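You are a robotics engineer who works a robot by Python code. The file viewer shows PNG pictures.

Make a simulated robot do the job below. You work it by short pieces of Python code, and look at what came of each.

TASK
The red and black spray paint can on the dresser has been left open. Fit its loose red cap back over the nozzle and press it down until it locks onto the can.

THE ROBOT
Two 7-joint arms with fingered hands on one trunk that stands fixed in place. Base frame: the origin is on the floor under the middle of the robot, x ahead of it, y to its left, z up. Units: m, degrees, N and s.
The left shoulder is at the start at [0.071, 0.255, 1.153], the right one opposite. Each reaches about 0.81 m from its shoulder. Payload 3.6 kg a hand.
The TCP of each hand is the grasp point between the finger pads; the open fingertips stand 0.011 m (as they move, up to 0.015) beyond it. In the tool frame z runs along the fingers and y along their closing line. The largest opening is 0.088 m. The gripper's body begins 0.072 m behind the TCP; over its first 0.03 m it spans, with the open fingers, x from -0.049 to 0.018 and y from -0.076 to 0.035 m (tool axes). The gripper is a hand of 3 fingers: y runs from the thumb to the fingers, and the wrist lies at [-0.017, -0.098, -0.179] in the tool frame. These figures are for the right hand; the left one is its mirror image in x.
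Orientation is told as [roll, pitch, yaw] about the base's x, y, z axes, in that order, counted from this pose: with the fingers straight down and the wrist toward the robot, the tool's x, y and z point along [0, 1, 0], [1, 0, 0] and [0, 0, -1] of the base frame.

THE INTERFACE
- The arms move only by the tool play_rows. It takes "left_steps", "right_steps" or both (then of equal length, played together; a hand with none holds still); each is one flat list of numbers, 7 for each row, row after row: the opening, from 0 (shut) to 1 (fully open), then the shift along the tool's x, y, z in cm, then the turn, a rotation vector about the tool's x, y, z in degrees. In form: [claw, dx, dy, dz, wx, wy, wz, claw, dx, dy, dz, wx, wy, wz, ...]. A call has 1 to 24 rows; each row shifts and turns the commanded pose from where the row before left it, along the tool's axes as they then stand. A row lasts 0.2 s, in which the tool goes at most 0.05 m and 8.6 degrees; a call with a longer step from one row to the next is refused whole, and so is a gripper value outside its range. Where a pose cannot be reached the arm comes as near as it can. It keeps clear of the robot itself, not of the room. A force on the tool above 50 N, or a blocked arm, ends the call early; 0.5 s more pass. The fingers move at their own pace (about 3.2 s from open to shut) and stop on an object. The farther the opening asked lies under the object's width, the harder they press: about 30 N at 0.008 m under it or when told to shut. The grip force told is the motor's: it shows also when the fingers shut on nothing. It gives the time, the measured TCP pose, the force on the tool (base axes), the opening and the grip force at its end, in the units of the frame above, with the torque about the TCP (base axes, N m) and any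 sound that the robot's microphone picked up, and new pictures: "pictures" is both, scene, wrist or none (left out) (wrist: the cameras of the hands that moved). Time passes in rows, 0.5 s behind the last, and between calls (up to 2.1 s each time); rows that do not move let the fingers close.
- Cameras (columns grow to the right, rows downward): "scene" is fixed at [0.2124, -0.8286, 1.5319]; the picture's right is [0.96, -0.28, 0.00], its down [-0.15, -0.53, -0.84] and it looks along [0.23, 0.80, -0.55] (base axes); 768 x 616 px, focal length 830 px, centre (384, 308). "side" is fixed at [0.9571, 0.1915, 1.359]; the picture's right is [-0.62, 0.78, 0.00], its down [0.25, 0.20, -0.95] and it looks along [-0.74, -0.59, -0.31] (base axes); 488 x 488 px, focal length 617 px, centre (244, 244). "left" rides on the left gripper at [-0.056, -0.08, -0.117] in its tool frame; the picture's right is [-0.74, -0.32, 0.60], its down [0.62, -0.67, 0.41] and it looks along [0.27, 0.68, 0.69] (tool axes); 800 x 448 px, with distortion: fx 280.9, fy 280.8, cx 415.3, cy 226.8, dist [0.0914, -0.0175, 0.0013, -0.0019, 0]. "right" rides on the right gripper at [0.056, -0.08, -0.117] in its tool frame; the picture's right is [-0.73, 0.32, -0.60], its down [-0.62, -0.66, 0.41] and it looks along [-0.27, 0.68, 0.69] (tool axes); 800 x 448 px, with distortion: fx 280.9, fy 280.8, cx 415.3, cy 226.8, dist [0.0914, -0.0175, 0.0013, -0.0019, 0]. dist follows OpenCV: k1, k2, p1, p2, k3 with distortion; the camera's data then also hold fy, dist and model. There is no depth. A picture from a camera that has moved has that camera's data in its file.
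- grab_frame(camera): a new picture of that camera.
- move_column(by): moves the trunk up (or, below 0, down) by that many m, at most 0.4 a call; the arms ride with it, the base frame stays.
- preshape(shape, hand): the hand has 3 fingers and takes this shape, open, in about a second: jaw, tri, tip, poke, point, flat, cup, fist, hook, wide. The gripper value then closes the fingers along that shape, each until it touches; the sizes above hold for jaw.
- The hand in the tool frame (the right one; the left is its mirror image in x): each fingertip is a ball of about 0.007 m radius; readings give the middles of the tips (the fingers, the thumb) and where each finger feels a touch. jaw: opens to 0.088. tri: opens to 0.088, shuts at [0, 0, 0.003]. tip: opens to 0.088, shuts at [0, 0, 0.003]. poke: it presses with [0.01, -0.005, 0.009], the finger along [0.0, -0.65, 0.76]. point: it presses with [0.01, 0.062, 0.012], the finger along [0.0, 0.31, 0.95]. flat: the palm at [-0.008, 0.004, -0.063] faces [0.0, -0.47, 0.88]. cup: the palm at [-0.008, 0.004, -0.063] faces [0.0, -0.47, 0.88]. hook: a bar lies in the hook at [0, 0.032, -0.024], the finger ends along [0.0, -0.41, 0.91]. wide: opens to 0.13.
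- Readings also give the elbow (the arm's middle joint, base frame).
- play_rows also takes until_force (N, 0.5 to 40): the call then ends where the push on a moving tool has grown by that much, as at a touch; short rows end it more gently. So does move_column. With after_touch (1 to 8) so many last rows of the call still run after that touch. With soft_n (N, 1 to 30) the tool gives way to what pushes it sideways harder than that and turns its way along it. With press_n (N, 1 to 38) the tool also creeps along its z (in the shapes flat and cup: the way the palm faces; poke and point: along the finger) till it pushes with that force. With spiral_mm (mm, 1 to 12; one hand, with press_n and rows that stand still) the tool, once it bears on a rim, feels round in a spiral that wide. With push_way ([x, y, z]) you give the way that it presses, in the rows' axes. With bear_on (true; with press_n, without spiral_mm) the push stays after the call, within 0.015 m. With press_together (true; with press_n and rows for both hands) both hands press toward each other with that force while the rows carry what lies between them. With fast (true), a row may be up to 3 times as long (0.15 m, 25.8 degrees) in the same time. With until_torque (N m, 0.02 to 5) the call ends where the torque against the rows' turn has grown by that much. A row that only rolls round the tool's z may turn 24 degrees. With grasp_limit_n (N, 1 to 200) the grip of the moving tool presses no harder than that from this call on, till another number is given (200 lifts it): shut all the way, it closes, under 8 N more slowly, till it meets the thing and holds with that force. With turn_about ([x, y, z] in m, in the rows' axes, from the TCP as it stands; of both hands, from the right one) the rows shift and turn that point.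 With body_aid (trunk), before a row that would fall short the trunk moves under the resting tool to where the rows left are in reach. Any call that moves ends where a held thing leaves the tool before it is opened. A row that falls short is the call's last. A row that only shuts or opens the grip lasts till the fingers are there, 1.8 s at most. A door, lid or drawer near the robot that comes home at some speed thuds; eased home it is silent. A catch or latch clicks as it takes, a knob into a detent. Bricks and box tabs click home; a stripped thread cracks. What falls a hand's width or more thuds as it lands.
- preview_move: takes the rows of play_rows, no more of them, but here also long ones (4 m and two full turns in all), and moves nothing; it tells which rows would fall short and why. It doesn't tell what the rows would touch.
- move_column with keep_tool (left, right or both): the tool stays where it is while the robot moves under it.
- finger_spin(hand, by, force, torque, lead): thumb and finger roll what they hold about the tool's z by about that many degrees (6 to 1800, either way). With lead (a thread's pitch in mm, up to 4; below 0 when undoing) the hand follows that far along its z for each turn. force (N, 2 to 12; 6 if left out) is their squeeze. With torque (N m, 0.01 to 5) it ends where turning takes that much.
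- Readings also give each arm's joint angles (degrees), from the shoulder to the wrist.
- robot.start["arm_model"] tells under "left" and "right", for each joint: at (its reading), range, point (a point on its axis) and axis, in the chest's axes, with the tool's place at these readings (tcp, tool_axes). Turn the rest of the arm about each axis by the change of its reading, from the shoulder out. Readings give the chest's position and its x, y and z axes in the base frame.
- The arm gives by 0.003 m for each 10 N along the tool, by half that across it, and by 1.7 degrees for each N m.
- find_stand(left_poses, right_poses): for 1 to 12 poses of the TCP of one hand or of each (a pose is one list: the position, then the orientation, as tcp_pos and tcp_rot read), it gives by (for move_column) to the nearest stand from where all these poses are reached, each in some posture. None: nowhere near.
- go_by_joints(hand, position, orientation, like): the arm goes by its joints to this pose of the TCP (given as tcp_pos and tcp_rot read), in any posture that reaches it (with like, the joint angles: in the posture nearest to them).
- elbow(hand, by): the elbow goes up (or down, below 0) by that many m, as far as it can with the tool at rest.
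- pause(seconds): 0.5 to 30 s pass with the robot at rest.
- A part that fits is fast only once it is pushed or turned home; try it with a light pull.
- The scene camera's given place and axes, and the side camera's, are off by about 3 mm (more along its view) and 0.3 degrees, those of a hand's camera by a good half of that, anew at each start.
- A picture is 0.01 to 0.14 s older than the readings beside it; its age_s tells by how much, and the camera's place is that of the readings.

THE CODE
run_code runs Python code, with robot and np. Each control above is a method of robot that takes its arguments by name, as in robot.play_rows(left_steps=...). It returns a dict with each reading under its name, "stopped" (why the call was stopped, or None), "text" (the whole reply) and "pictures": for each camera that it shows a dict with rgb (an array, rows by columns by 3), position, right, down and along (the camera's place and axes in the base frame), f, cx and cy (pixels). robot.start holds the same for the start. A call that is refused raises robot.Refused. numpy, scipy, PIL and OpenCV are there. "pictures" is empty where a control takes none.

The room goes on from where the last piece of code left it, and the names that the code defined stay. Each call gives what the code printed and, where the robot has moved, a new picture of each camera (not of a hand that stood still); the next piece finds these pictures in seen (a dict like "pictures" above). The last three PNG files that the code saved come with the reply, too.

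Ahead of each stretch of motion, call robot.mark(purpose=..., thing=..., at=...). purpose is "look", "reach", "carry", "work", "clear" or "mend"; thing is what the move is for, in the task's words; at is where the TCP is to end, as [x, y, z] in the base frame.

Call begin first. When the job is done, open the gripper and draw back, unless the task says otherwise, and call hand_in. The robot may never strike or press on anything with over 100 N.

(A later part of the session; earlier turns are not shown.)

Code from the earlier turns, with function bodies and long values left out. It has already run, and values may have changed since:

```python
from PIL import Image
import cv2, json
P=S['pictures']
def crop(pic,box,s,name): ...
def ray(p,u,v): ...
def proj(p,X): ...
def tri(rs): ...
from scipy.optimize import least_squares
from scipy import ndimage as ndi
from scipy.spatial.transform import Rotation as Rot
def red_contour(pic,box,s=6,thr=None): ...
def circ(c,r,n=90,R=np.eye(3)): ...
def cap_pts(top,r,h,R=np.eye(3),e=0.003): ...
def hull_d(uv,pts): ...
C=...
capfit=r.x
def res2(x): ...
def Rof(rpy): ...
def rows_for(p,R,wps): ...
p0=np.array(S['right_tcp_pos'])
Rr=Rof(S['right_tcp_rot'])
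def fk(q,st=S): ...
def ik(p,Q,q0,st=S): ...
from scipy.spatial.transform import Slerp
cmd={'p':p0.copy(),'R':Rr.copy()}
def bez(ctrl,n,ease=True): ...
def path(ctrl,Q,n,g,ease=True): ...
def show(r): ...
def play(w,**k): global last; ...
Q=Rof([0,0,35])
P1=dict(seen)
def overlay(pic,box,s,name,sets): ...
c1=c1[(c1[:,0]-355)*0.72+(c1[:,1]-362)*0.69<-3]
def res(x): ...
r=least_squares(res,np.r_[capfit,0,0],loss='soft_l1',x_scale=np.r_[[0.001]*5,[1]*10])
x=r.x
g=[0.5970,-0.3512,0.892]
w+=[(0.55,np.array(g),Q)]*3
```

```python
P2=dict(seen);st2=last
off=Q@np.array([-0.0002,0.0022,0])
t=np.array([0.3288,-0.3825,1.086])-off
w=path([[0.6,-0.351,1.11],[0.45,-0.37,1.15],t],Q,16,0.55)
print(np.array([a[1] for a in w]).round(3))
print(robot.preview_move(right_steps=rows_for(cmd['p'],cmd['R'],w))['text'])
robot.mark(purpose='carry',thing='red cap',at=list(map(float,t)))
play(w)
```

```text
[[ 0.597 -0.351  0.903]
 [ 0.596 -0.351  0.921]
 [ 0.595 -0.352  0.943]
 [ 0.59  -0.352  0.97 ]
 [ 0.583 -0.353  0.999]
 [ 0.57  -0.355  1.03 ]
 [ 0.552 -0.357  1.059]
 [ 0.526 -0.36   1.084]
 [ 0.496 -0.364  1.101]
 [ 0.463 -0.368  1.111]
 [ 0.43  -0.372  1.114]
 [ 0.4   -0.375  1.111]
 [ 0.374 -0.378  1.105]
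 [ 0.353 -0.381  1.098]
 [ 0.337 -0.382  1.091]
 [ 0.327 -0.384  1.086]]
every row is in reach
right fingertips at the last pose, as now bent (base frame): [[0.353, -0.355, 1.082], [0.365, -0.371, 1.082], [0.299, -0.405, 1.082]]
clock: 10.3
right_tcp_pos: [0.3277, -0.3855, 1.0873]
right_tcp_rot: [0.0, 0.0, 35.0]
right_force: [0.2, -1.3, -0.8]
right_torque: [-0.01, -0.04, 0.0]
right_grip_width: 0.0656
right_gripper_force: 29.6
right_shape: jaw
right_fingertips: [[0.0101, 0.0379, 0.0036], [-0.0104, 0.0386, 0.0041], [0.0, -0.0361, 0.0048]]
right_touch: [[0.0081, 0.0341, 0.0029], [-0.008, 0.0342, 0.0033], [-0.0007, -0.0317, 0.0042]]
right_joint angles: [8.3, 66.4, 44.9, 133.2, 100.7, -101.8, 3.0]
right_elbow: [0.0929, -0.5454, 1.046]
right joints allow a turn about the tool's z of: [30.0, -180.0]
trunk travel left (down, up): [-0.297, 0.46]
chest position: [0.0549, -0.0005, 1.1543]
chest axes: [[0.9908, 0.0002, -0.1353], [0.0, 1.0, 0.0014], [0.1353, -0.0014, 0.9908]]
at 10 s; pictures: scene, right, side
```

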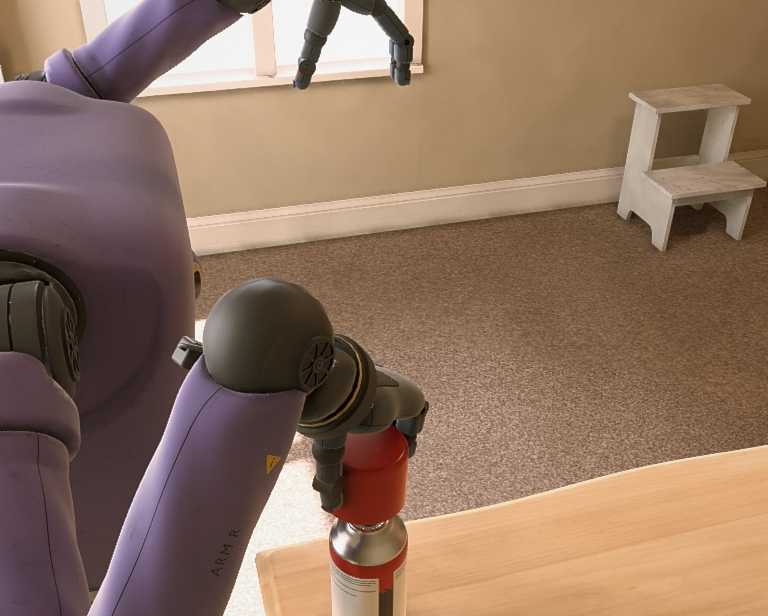

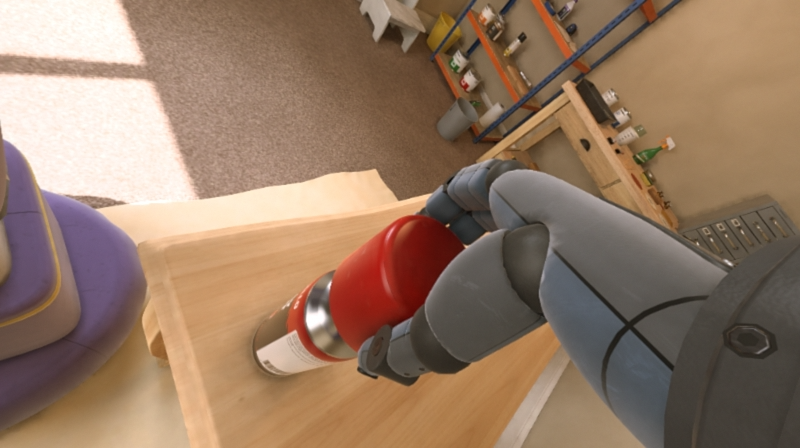

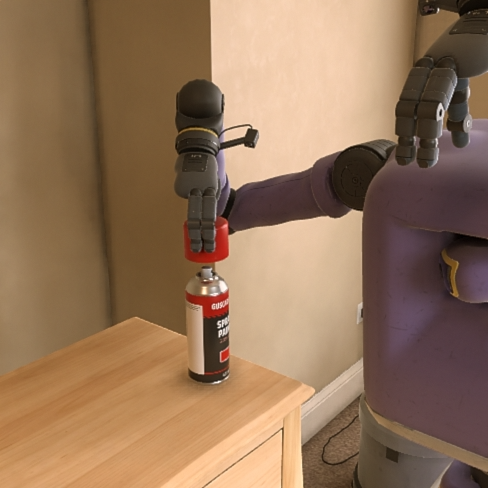

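```python
st3=last
def avg(cam,n=6):
    fs=[robot.grab_frame(camera=cam) for _ in range(n)]
    fs=[f['pictures'][cam] for f in fs]
    p=dict(fs[-1]);p['rgb']=np.mean([f['rgb'] for f in fs],0).round().astype(np.uint8);return p
P3={k:avg(k) for k in ['scene','side','right']}
crop(P3['scene'],(300,420,440,616),6,'a.png')
crop(P3['side'],(165,205,250,325),10,'b.png')
crop(P3['right'],(240,200,480,390),5,'c.png')
```

```text
at 10 s; pictures: a.png, b.png, c.png
```

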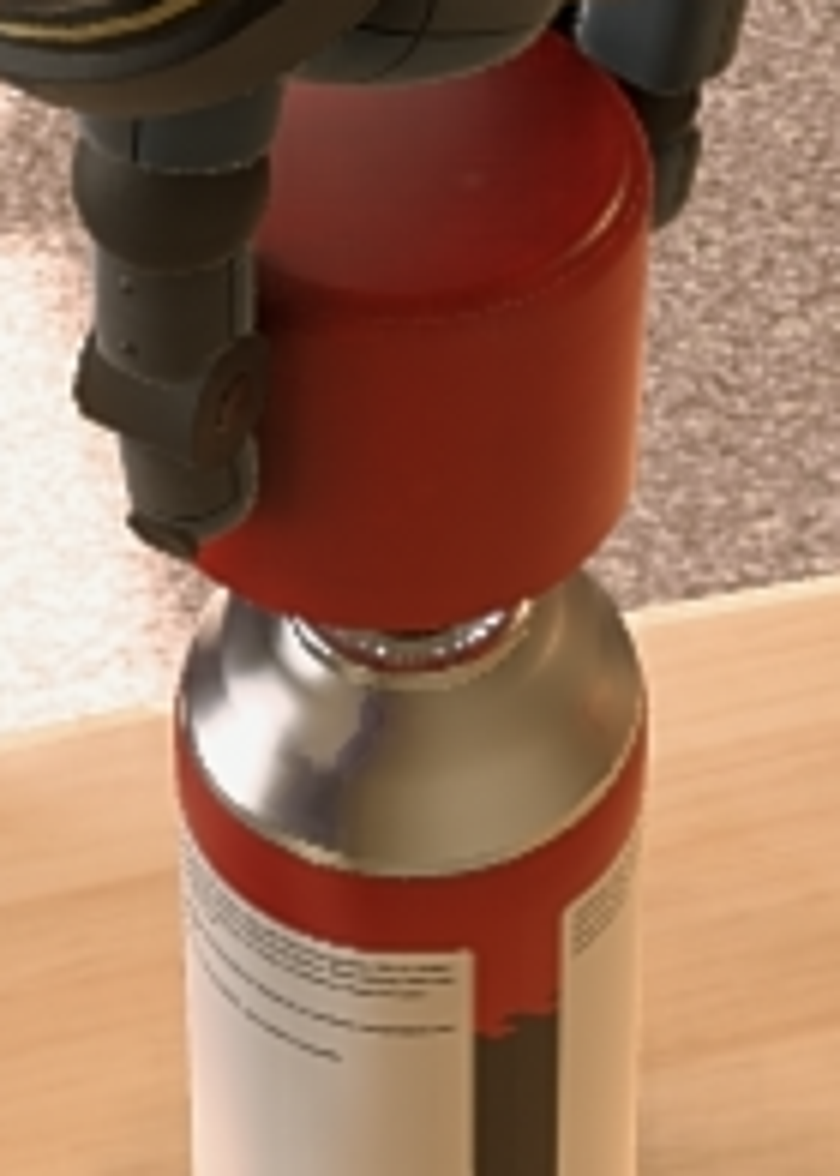

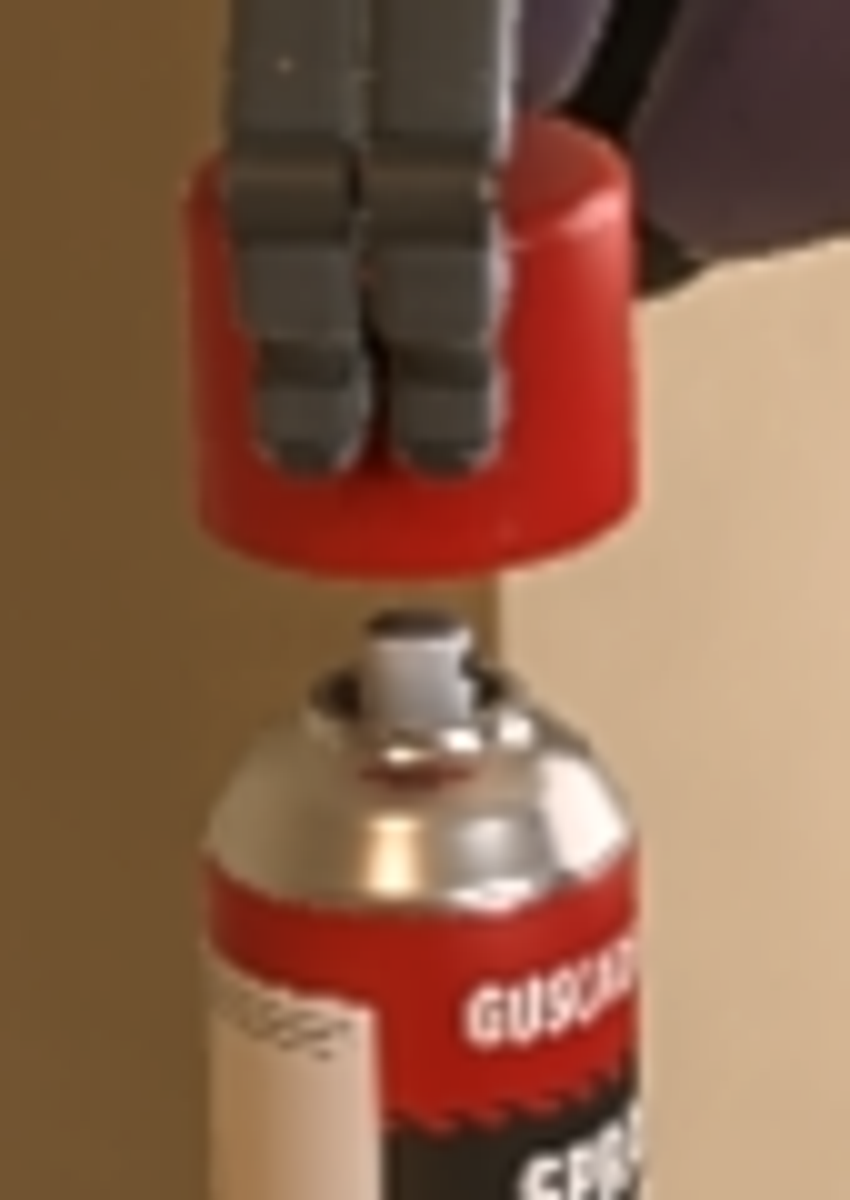

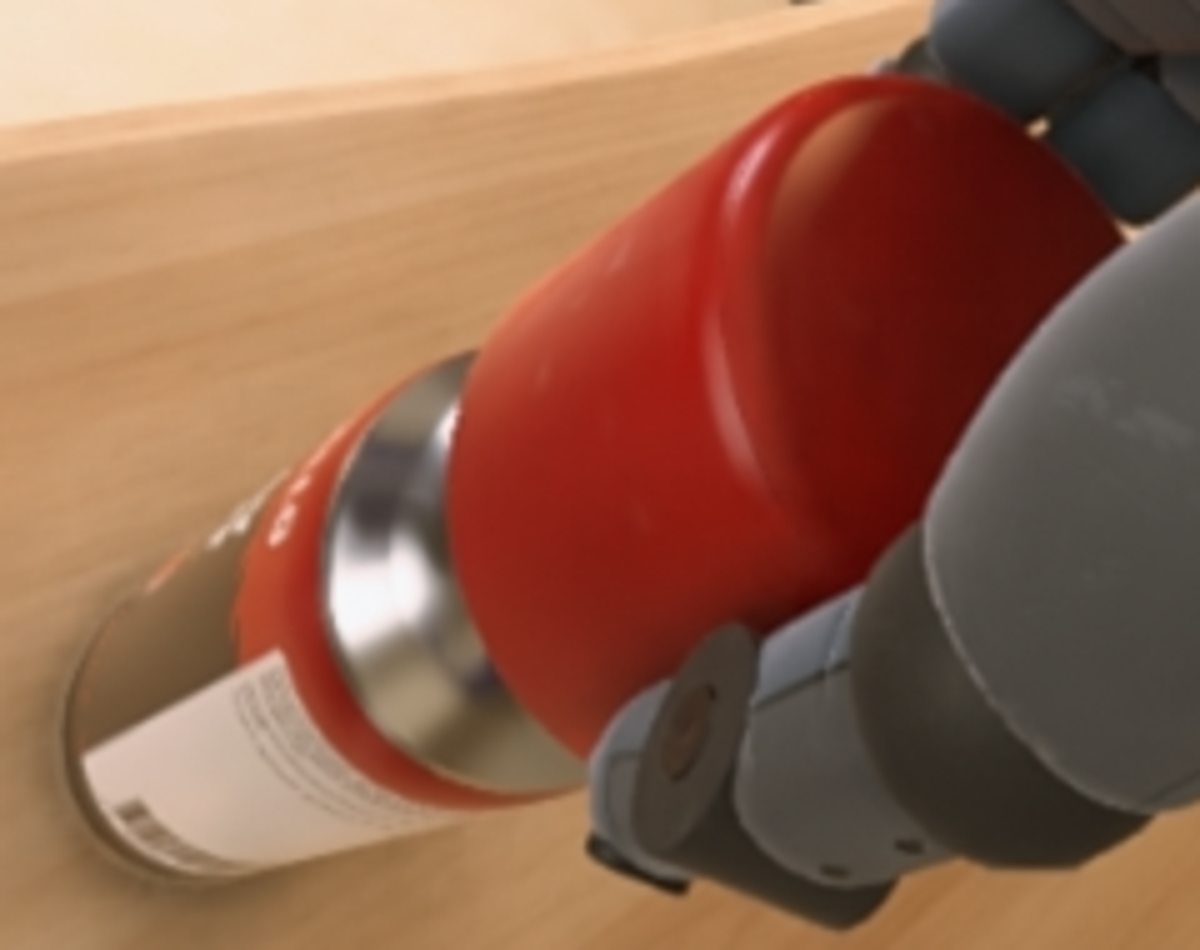

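```python
def dens(pl,step):
    pl=np.array(pl,float);out=[]
    for a,b in zip(pl[:-1],pl[1:]):
        n=max(1,int(np.linalg.norm(b-a)/step));t=(b-a)/np.linalg.norm(b-a)
        for k in range(n):out.append((a+(b-a)*(k+.5)/n,np.array([-t[1],t[0]])))
    return out
def refine(pic,pl,s,org,rng=1.6):
    im=pic['rgb'].astype(float);out=[]
    for p,n in dens(np.array(pl)/s+np.array(org)-.5,1.5):
        T=np.arange(-rng-.5,rng+.51,0.1);pts=p+T[:,None]*n
        v=np.stack([ndi.map_coordinates(im[int(p[1])-8:int(p[1])+9,int(p[0])-8:int(p[0])+9,c],[pts[:,1]-int(p[1])+8,pts[:,0]-int(p[0])+8],order=3,mode='nearest') for c in range(3)],1)
        gr=np.linalg.norm(v[10:]-v[:-10],axis=1);i=gr.argmax()
        if 0<i<len(gr)-1:out.append(pts[i+5])
    return np.array(out)
O={'scene':(6,(300,420)),'side':(10,(165,205)),'right':(5,(240,200))}
capE={'scene':[[(560,35),(610,70),(640,120),(652,180)],[(651,240),(636,490),(620,528),(585,568)],[(560,585),(500,615),(410,630),(330,625),(260,603)],[(225,583),(198,560)]],
'side':[[(215,160),(190,190),(184,230),(199,510),(220,542),(280,568),(380,582),(480,575),(570,553),(625,520),(640,480),(636,310)],[(635,280),(633,180),(610,140),(570,120),(530,113)]],
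'right':[[(580,757),(520,700),(475,630),(450,540),(449,480),(460,410),(480,350),(520,305),(620,222),(760,115),(810,85),(870,73),(940,85),(1020,125),(1080,180),(1115,230)]]}
canE={'scene':[[(177,760),(192,1120)],[(648,740),(637,1120)]],'side':[[(202,870),(212,1190),(232,1650)],[(638,870),(642,1190),(648,1650)]],
'right':[[(400,385),(290,475),(150,585)],[(570,797),(450,823),(260,872)]]}
ringE={'scene':[[(186,740),(205,790),(250,832),(320,865),(410,878),(500,866),(570,828),(620,772),(640,720)]],'side':[[(210,860),(250,890),(330,909),(420,914),(510,908),(580,888),(625,860)]],
'right':[[(400,395),(360,445),(333,505),(322,580),(332,650),(365,715),(425,768),(500,793),(560,793)]]}
def R_(E,PP):return {k:np.vstack([refine(PP[k],pl,*O[k]) for pl in v]) for k,v in E.items()}
cE,nE,rE=R_(capE,P3),R_(canE,P3),R_(ringE,P3)
cams=['scene','side','right']
def model(x):
    can=np.vstack([circ(x[:3],x[3],120),circ([x[0],x[1],0.865],x[3],120)])
    ring=circ(x[:3],x[4],120)
    Rc=Rot.from_rotvec([x[8],x[9],0]).as_matrix()
    cap=cap_pts(x[5:8]+Rc[:,2]*x[11],x[10],x[11],Rc,x[12])
    return can,ring,cap
def camx(k,x,PP):
    i=cams.index(k);p=dict(PP[k]);p['position']=p['position']+x[13+6*i:16+6*i]
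    Rc=Rot.from_rotvec(x[16+6*i:19+6*i]).as_matrix()
    for a in ['right','down','along']:p[a]=Rc@p[a]
    return p
sig=np.r_[[.003]*3,[.005]*3,[.003]*3,[.005]*3,[.0017]*3,[.003]*3]
def res3(x):
    can,ring,cap=model(x);o=[]
    for k in cams:
        p=camx(k,x,P3)
        o+=[hull_d(proj(p,can),nE[k]),hull_d(proj(p,ring),rE[k]),hull_d(proj(p,cap),cE[k])]
    return np.concatenate(o+[x[13:]/sig*0.7])
x0=np.r_[.3285,-.3835,1.0067,.0312,.031,.3285,-.3835,1.055,0,0,.0315,.053,.004,np.zeros(18)]
r=least_squares(res3,x0,loss='soft_l1',f_scale=0.5,x_scale=0.001);x=r.x;X3=x
print('can',x[:5].round(4),'capbottom',x[5:8].round(4),'tilt',np.degrees(x[8:10]).round(2),x[10:13].round(4),x[13:].round(4),np.std(r.fun))
for k,nm,box in [('scene','a.png',(300,420,440,616)),('side','b.png',(165,205,250,325)),('right','c.png',(240,200,480,390))]:
    p=camx(k,x,P3)
    overlay(P3[k],box,O[k][0],nm,[(np.vstack([cE[k],nE[k],rE[k]]),(0,255,0)),(proj(p,np.vstack(model(x))),(0,0,255))])
```

```text
can [ 0.3299 -0.3844  1.0052  0.0318  0.0311] capbottom [ 0.3254 -0.3868  1.0557] tilt [-0.54  2.1 ] [0.032  0.051  0.0027] [-0.0043 -0.0005 -0.0004 -0.0073 -0.0095  0.0018  0.0003 -0.0003 -0.0014
  0.0001 -0.0037  0.001   0.0006  0.0003  0.0005  0.0012  0.0038  0.0002] 0.48298569720001344
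at 10 s; pictures: a.png, b.png, c.png
```

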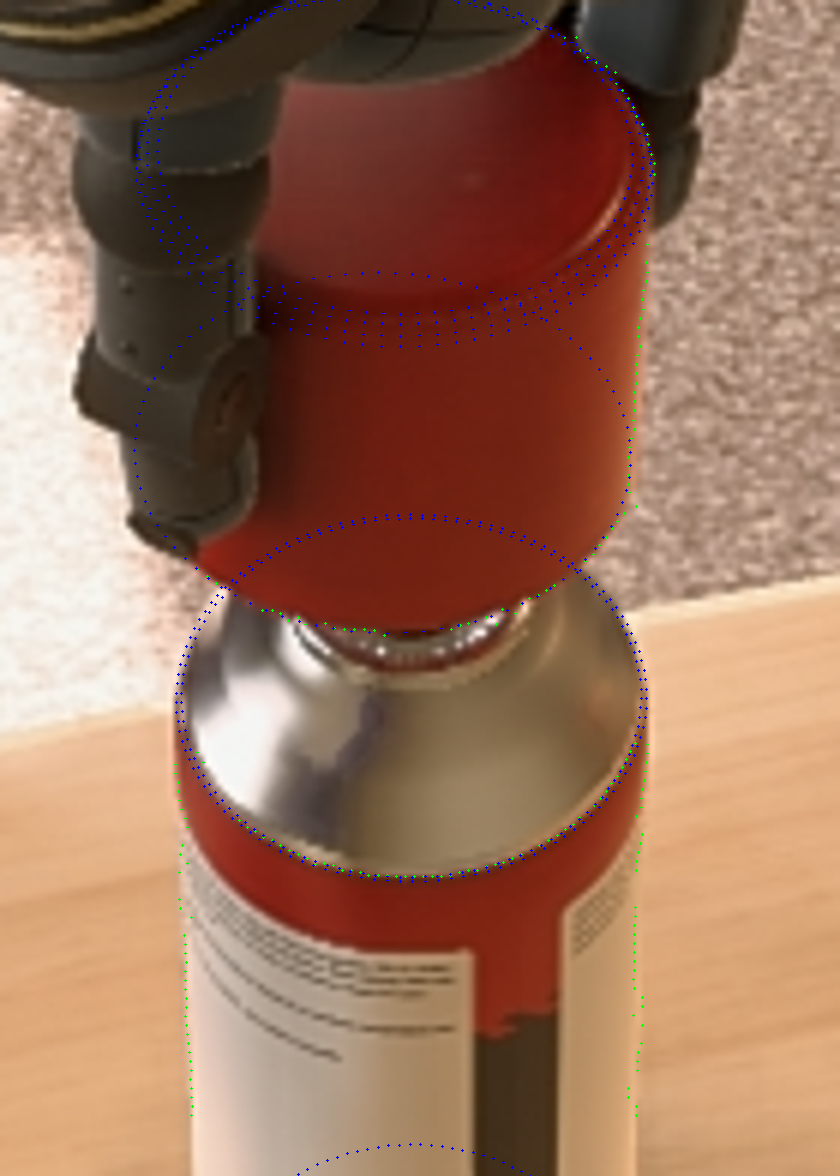

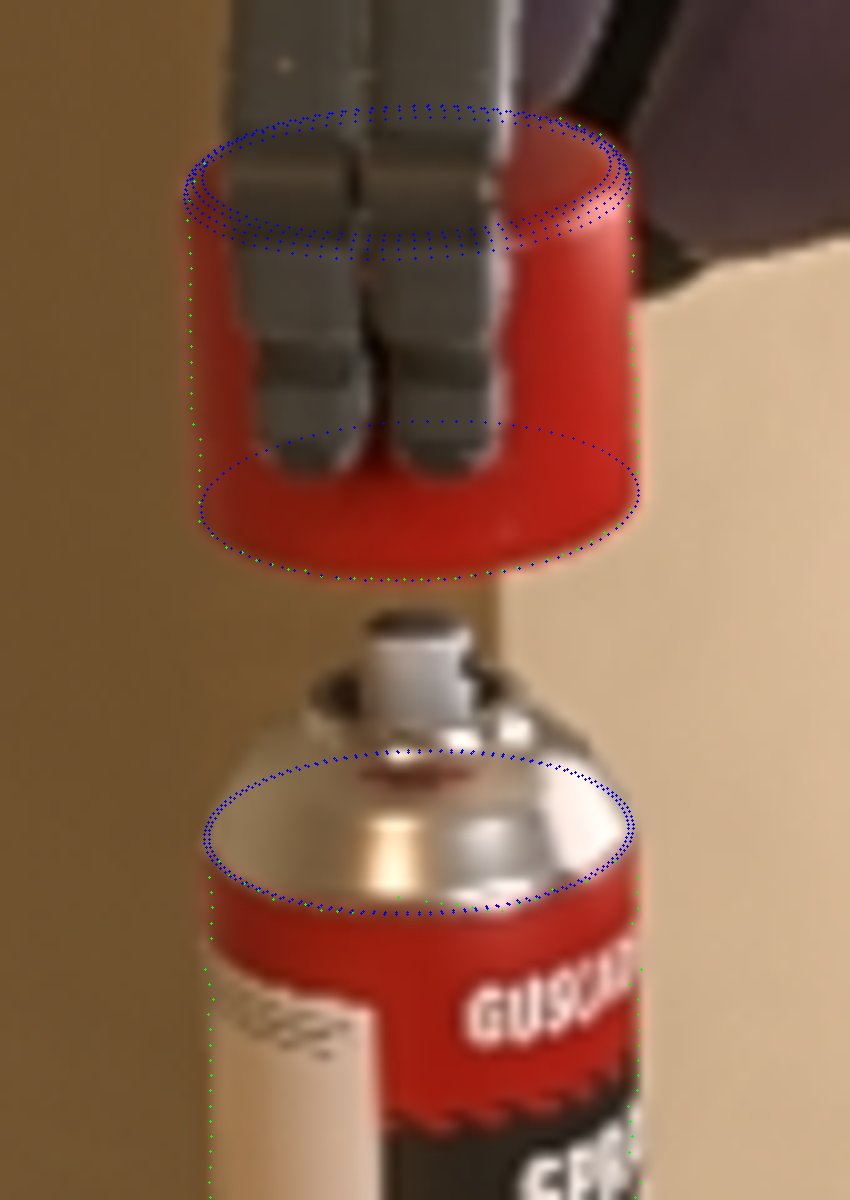

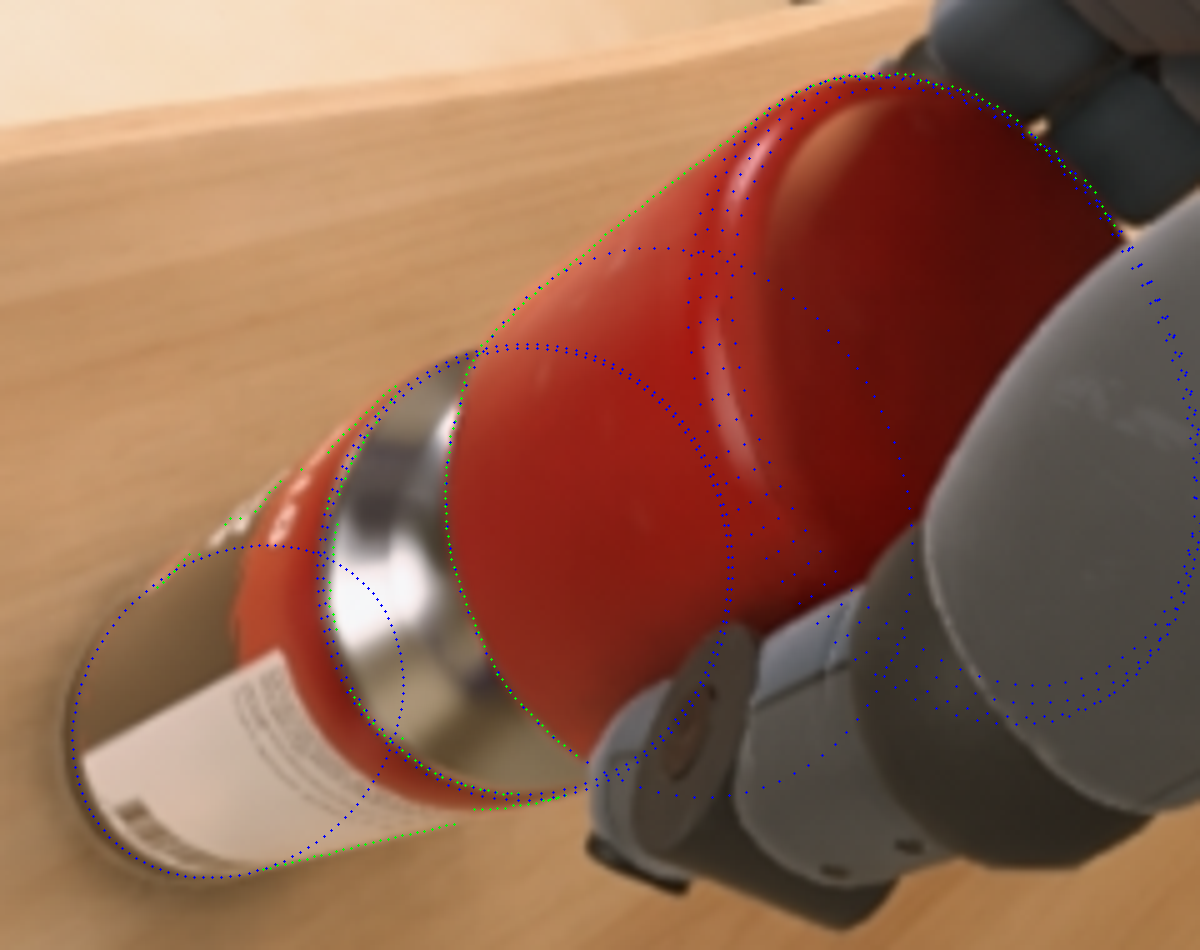

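```python
tcp=np.array(st3['right_tcp_pos']);Rc=Rot.from_rotvec([x[8]-0.002,x[9]-0.002,0]).as_matrix()
Q2=Rc.T@Q;b=Rc.T@(x[5:8]-tcp)
t=np.r_[x[:2],1.019]-b;print(t,t-tcp)
cmd['p']=tcp.copy()
w=path([t+[0,0,0.028],t+[0,0,0.02],t],Q2,6,0.55)
print(robot.preview_move(right_steps=rows_for(cmd['p'],cmd['R'],w+[(0.55,t-[0,0,0.035],Q2)]))['text'])
robot.mark(purpose='carry',thing='red cap',at=list(map(float,t)))
play(w,until_force=4)
st4=last
P4={k:avg(k) for k in cams}
crop(P4['scene'],(300,420,440,616),6,'a.png')
crop(P4['side'],(165,205,250,325),10,'b.png')
crop(P4['right'],(240,200,480,390),5,'c.png')
```

```text
[ 0.33109935 -0.38349207  1.0506981 ] [ 0.00339935  0.00200793 -0.0366019 ]
every row is in reach
right fingertips at the last pose, as now bent (base frame): [[0.357, -0.353, 1.012], [0.368, -0.369, 1.012], [0.302, -0.403, 1.009]]
clock: 12.3
right_tcp_pos: [0.3311, -0.3824, 1.0494]
right_tcp_rot: [-0.3, -1.9, 35.0]
right_force: [0.5, 0.6, -0.7]
right_torque: [0.01, -0.01, 0.0]
right_grip_width: 0.0656
right_gripper_force: 29.3
right_shape: jaw
right_fingertips: [[0.0101, 0.0379, 0.0036], [-0.0104, 0.0386, 0.0041], [0.0, -0.0361, 0.0048]]
right_touch: [[0.0083, 0.0335, 0.0027], [-0.008, 0.0345, 0.0028], [-0.0006, -0.0311, 0.0037]]
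right_joint angles: [2.3, 59.2, 46.0, 136.2, 94.4, -99.5, -1.5]
right_elbow: [0.0755, -0.5313, 1.0089]
right joints allow a turn about the tool's z of: [20.0, -100.0]
trunk travel left (down, up): [-0.297, 0.46]
chest position: [0.0543, -0.0015, 1.1542]
chest axes: [[0.9909, 0.0002, -0.1343], [0.0, 1.0, 0.0014], [0.1343, -0.0014, 0.9909]]
at 12 s; pictures: scene, right, side, a.png, b.png, c.png
```

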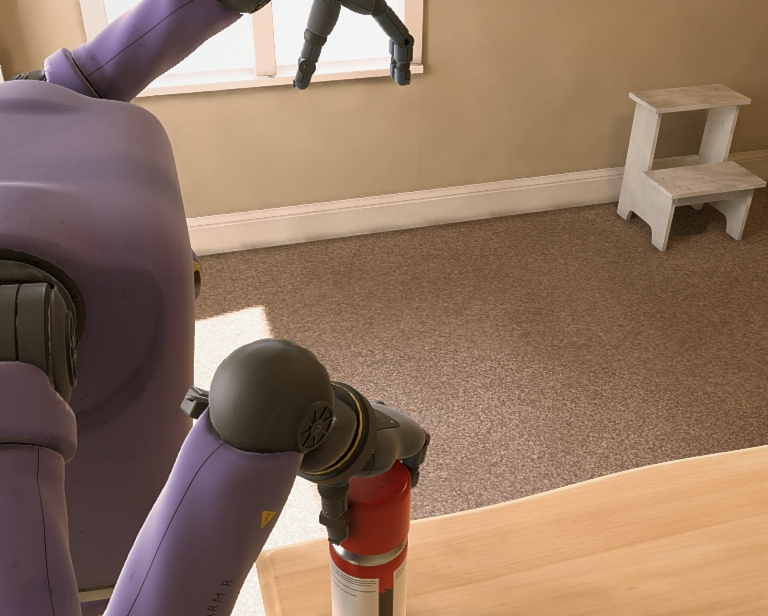

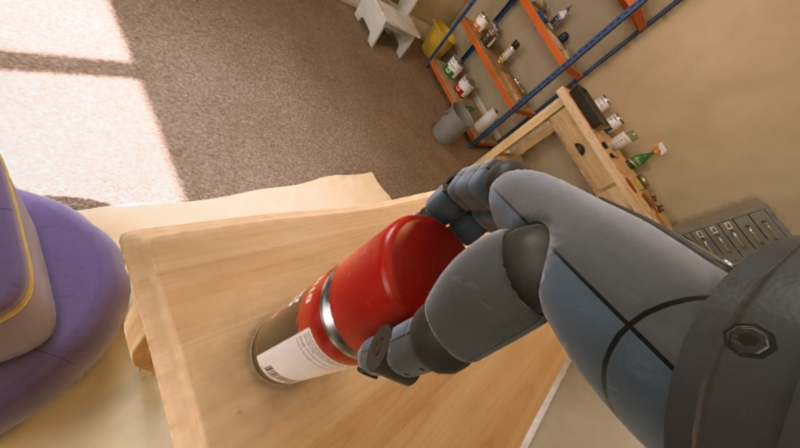

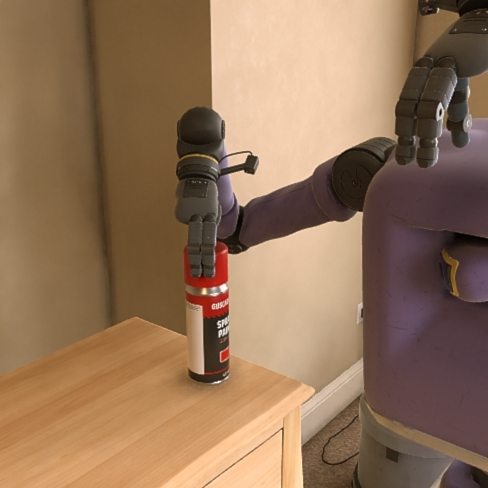

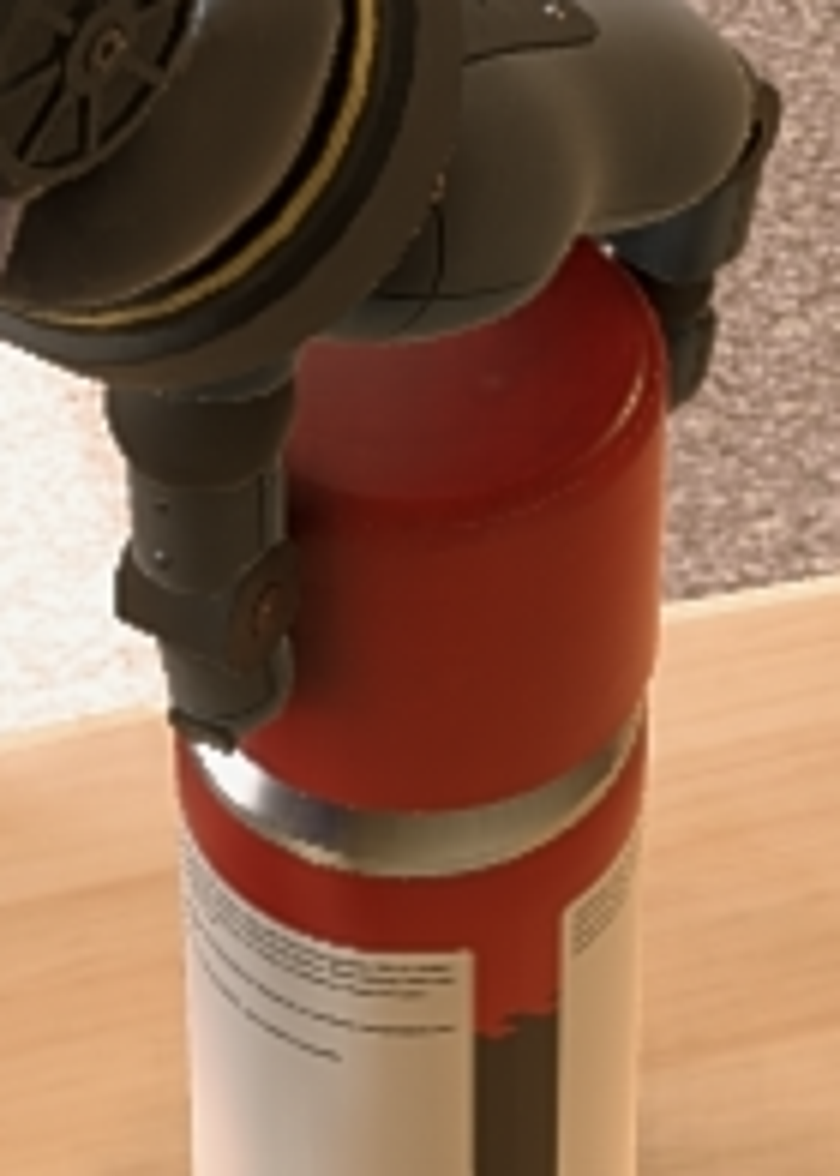

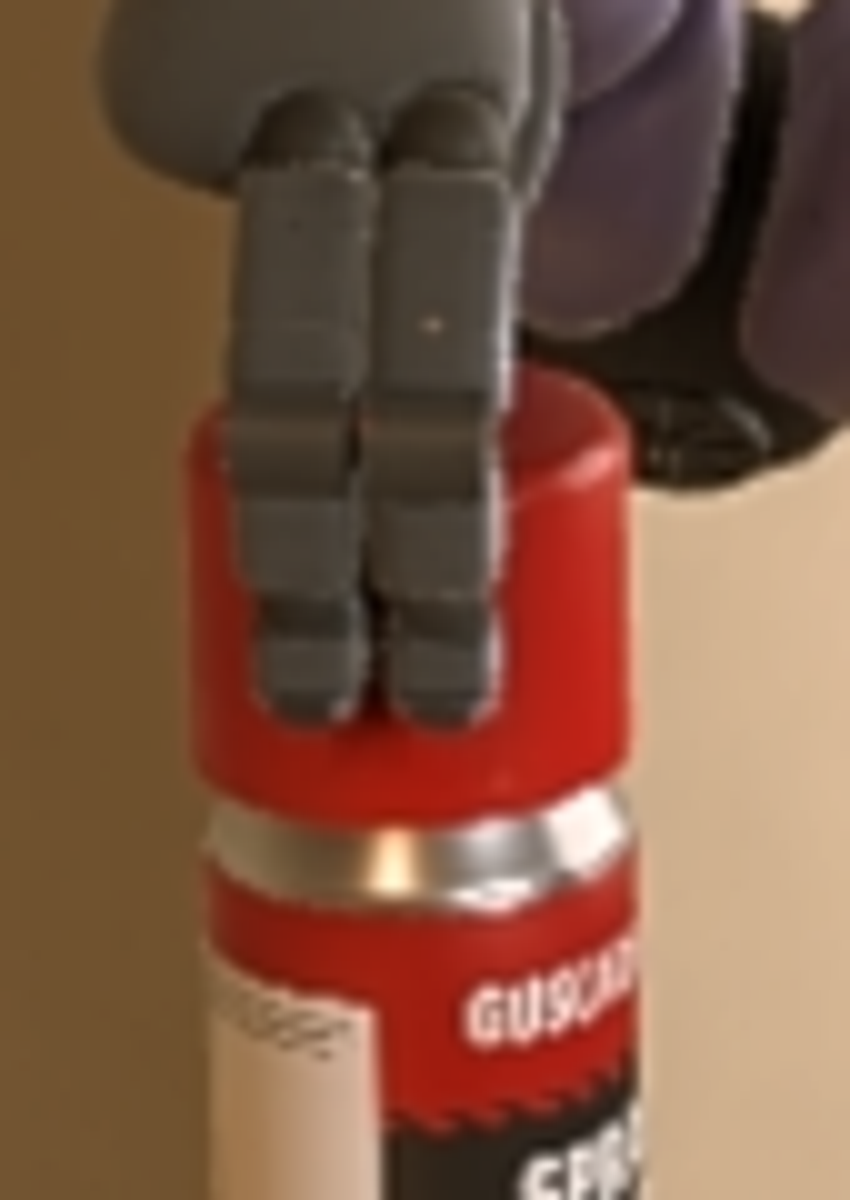

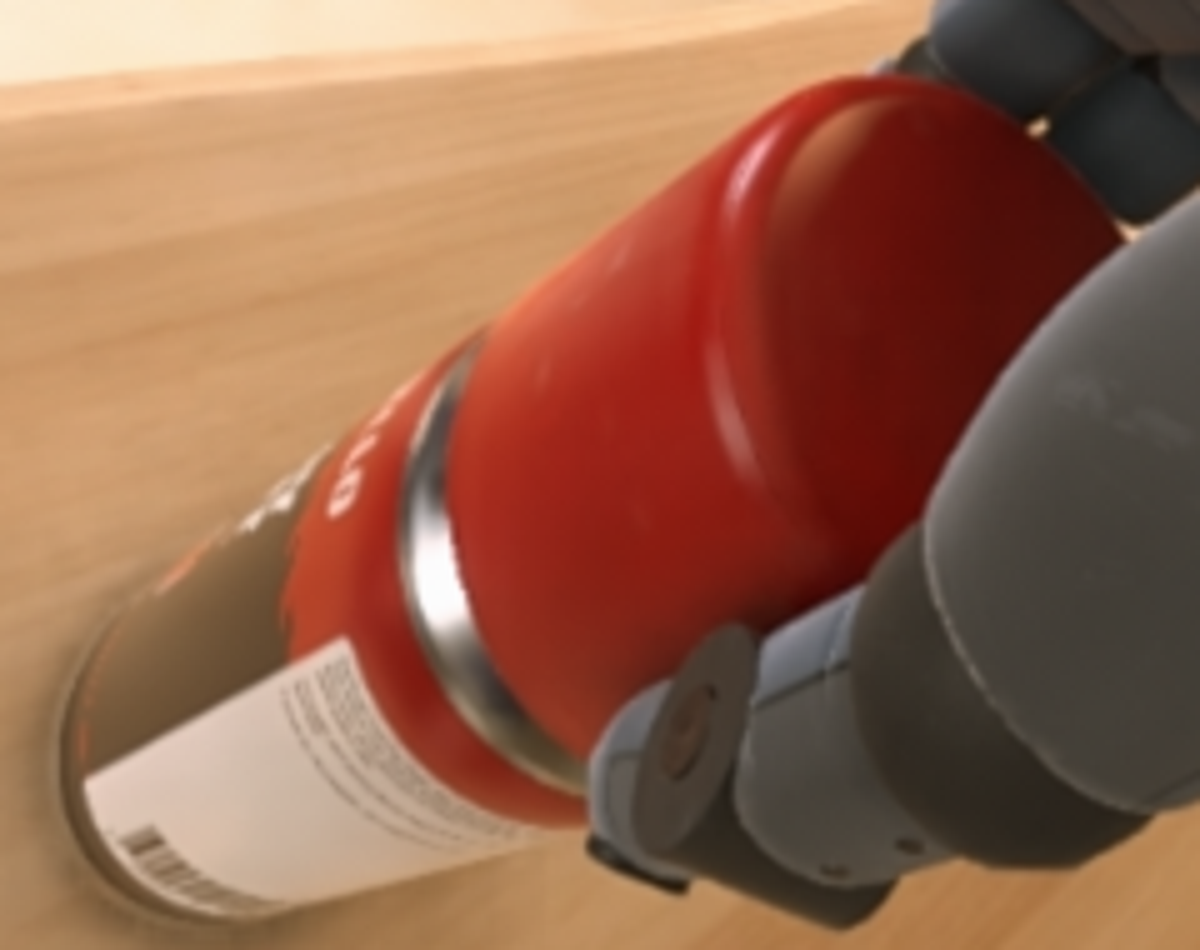

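```python
capE4={'scene':[[(590,238),(635,280),(660,330),(668,390)],[(667,430),(658,640),(645,695),(600,748),(520,795),(420,812),(330,801),(250,762)]],
'side':[[(220,410),(195,435),(186,480),(193,760),(215,795),(280,820),(380,831),(480,823),(570,798),(618,768),(633,730),(630,520)],[(632,470),(625,420),(590,385),(530,365)]],
'right':capE['right']}
canE4=dict(canE);canE4['right']=[[(450,355),(335,445),(160,580)],[(520,845),(400,877),(290,906)]]
ringE4=dict(ringE);ringE4['right']=[[(470,345),(435,395),(408,460),(397,530),(405,600),(435,675),(490,745),(560,787)]]
cE,nE,rE=R_(capE4,P4),R_(canE4,P4),R_(ringE4,P4)
def res4(x):
    can,ring,cap=model(x);o=[]
    for k in cams:
        p=camx(k,x,P4)
        o+=[hull_d(proj(p,can),nE[k]),hull_d(proj(p,ring),rE[k]),hull_d(proj(p,cap),cE[k])]
    return np.concatenate(o+[x[13:]/sig*0.7])
x0=X3.copy();x0[5:10]=[x0[0],x0[1],1.018,0,0]
r=least_squares(res4,x0,loss='soft_l1',f_scale=0.5,x_scale=0.001);x=r.x;X4=x
print('can',x[:5].round(4),'capbottom',x[5:8].round(4),'tilt',np.degrees(x[8:10]).round(2),x[10:13].round(4),x[13:].round(4),np.std(r.fun))
```

```text
can [ 0.3318 -0.3846  1.0066  0.0317  0.0306] capbottom [ 0.3326 -0.3846  1.0207] tilt [0.18 0.07] [0.0321 0.0517 0.0039] [-0.0014 -0.0014 -0.0017 -0.003  -0.0082  0.0014  0.0007 -0.0007 -0.0009
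  0.0011 -0.0014  0.0029  0.0002  0.0007  0.0008  0.0016  0.0013  0.0002] 0.43260612026210493
at 12 s; pictures: none, as the robot has not moved
```

```python
cmd['p']=np.array(st4['right_tcp_pos'])
c=cmd['p']+[-0.0008,0.0001,0]
w=[(0.55,c-[0,0,d],Q2) for d in [0.003,0.006,0.008,0.010,0.012,0.014,0.016,0.018,0.020,0.022]]
robot.mark(purpose='work',thing='red cap',at=list(map(float,c-[0,0,0.014])))
play(w,until_force=6)
def look3():
    PP={k:avg(k,4) for k in cams}
    crop(PP['scene'],(300,420,440,616),6,'a.png')
    crop(PP['side'],(165,205,250,325),10,'b.png')
    crop(PP['right'],(240,200,480,390),5,'c.png')
    return PP
st5=last;P5=look3()
```

```text
clock: 14.3
right_tcp_pos: [0.3309, -0.3825, 1.0403]
right_tcp_rot: [-0.6, -2.2, 35.1]
right_force: [-1.4, 0.2, 1.6]
right_torque: [0.02, -0.01, -0.02]
right_grip_width: 0.0651
right_gripper_force: 30.3
right_shape: jaw
right_fingertips: [[0.0096, 0.038, 0.003], [-0.01, 0.038, 0.0026], [0.0, -0.0361, 0.0048]]
right_touch: [[0.0075, 0.0326, 0.0032], [-0.0071, 0.0344, 0.0038], [0.0, -0.0311, 0.0041]]
right_joint angles: [1.0, 57.0, 46.1, 137.0, 92.6, -99.4, -2.9]
right_elbow: [0.0702, -0.527, 1.0012]
right joints allow a turn about the tool's z of: [20.0, -100.0]
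trunk travel left (down, up): [-0.298, 0.46]
chest position: [0.0542, -0.0013, 1.154]
chest axes: [[0.9909, 0.0001, -0.1343], [0.0, 1.0, 0.0012], [0.1343, -0.0012, 0.9909]]
stopped in row 8 (right hand): the force on the tool changed by as much as was asked; the commanded pose now lies on the row's line, as far along as the tool got
at 14 s; pictures: scene, right, side, a.png, b.png, c.png
```

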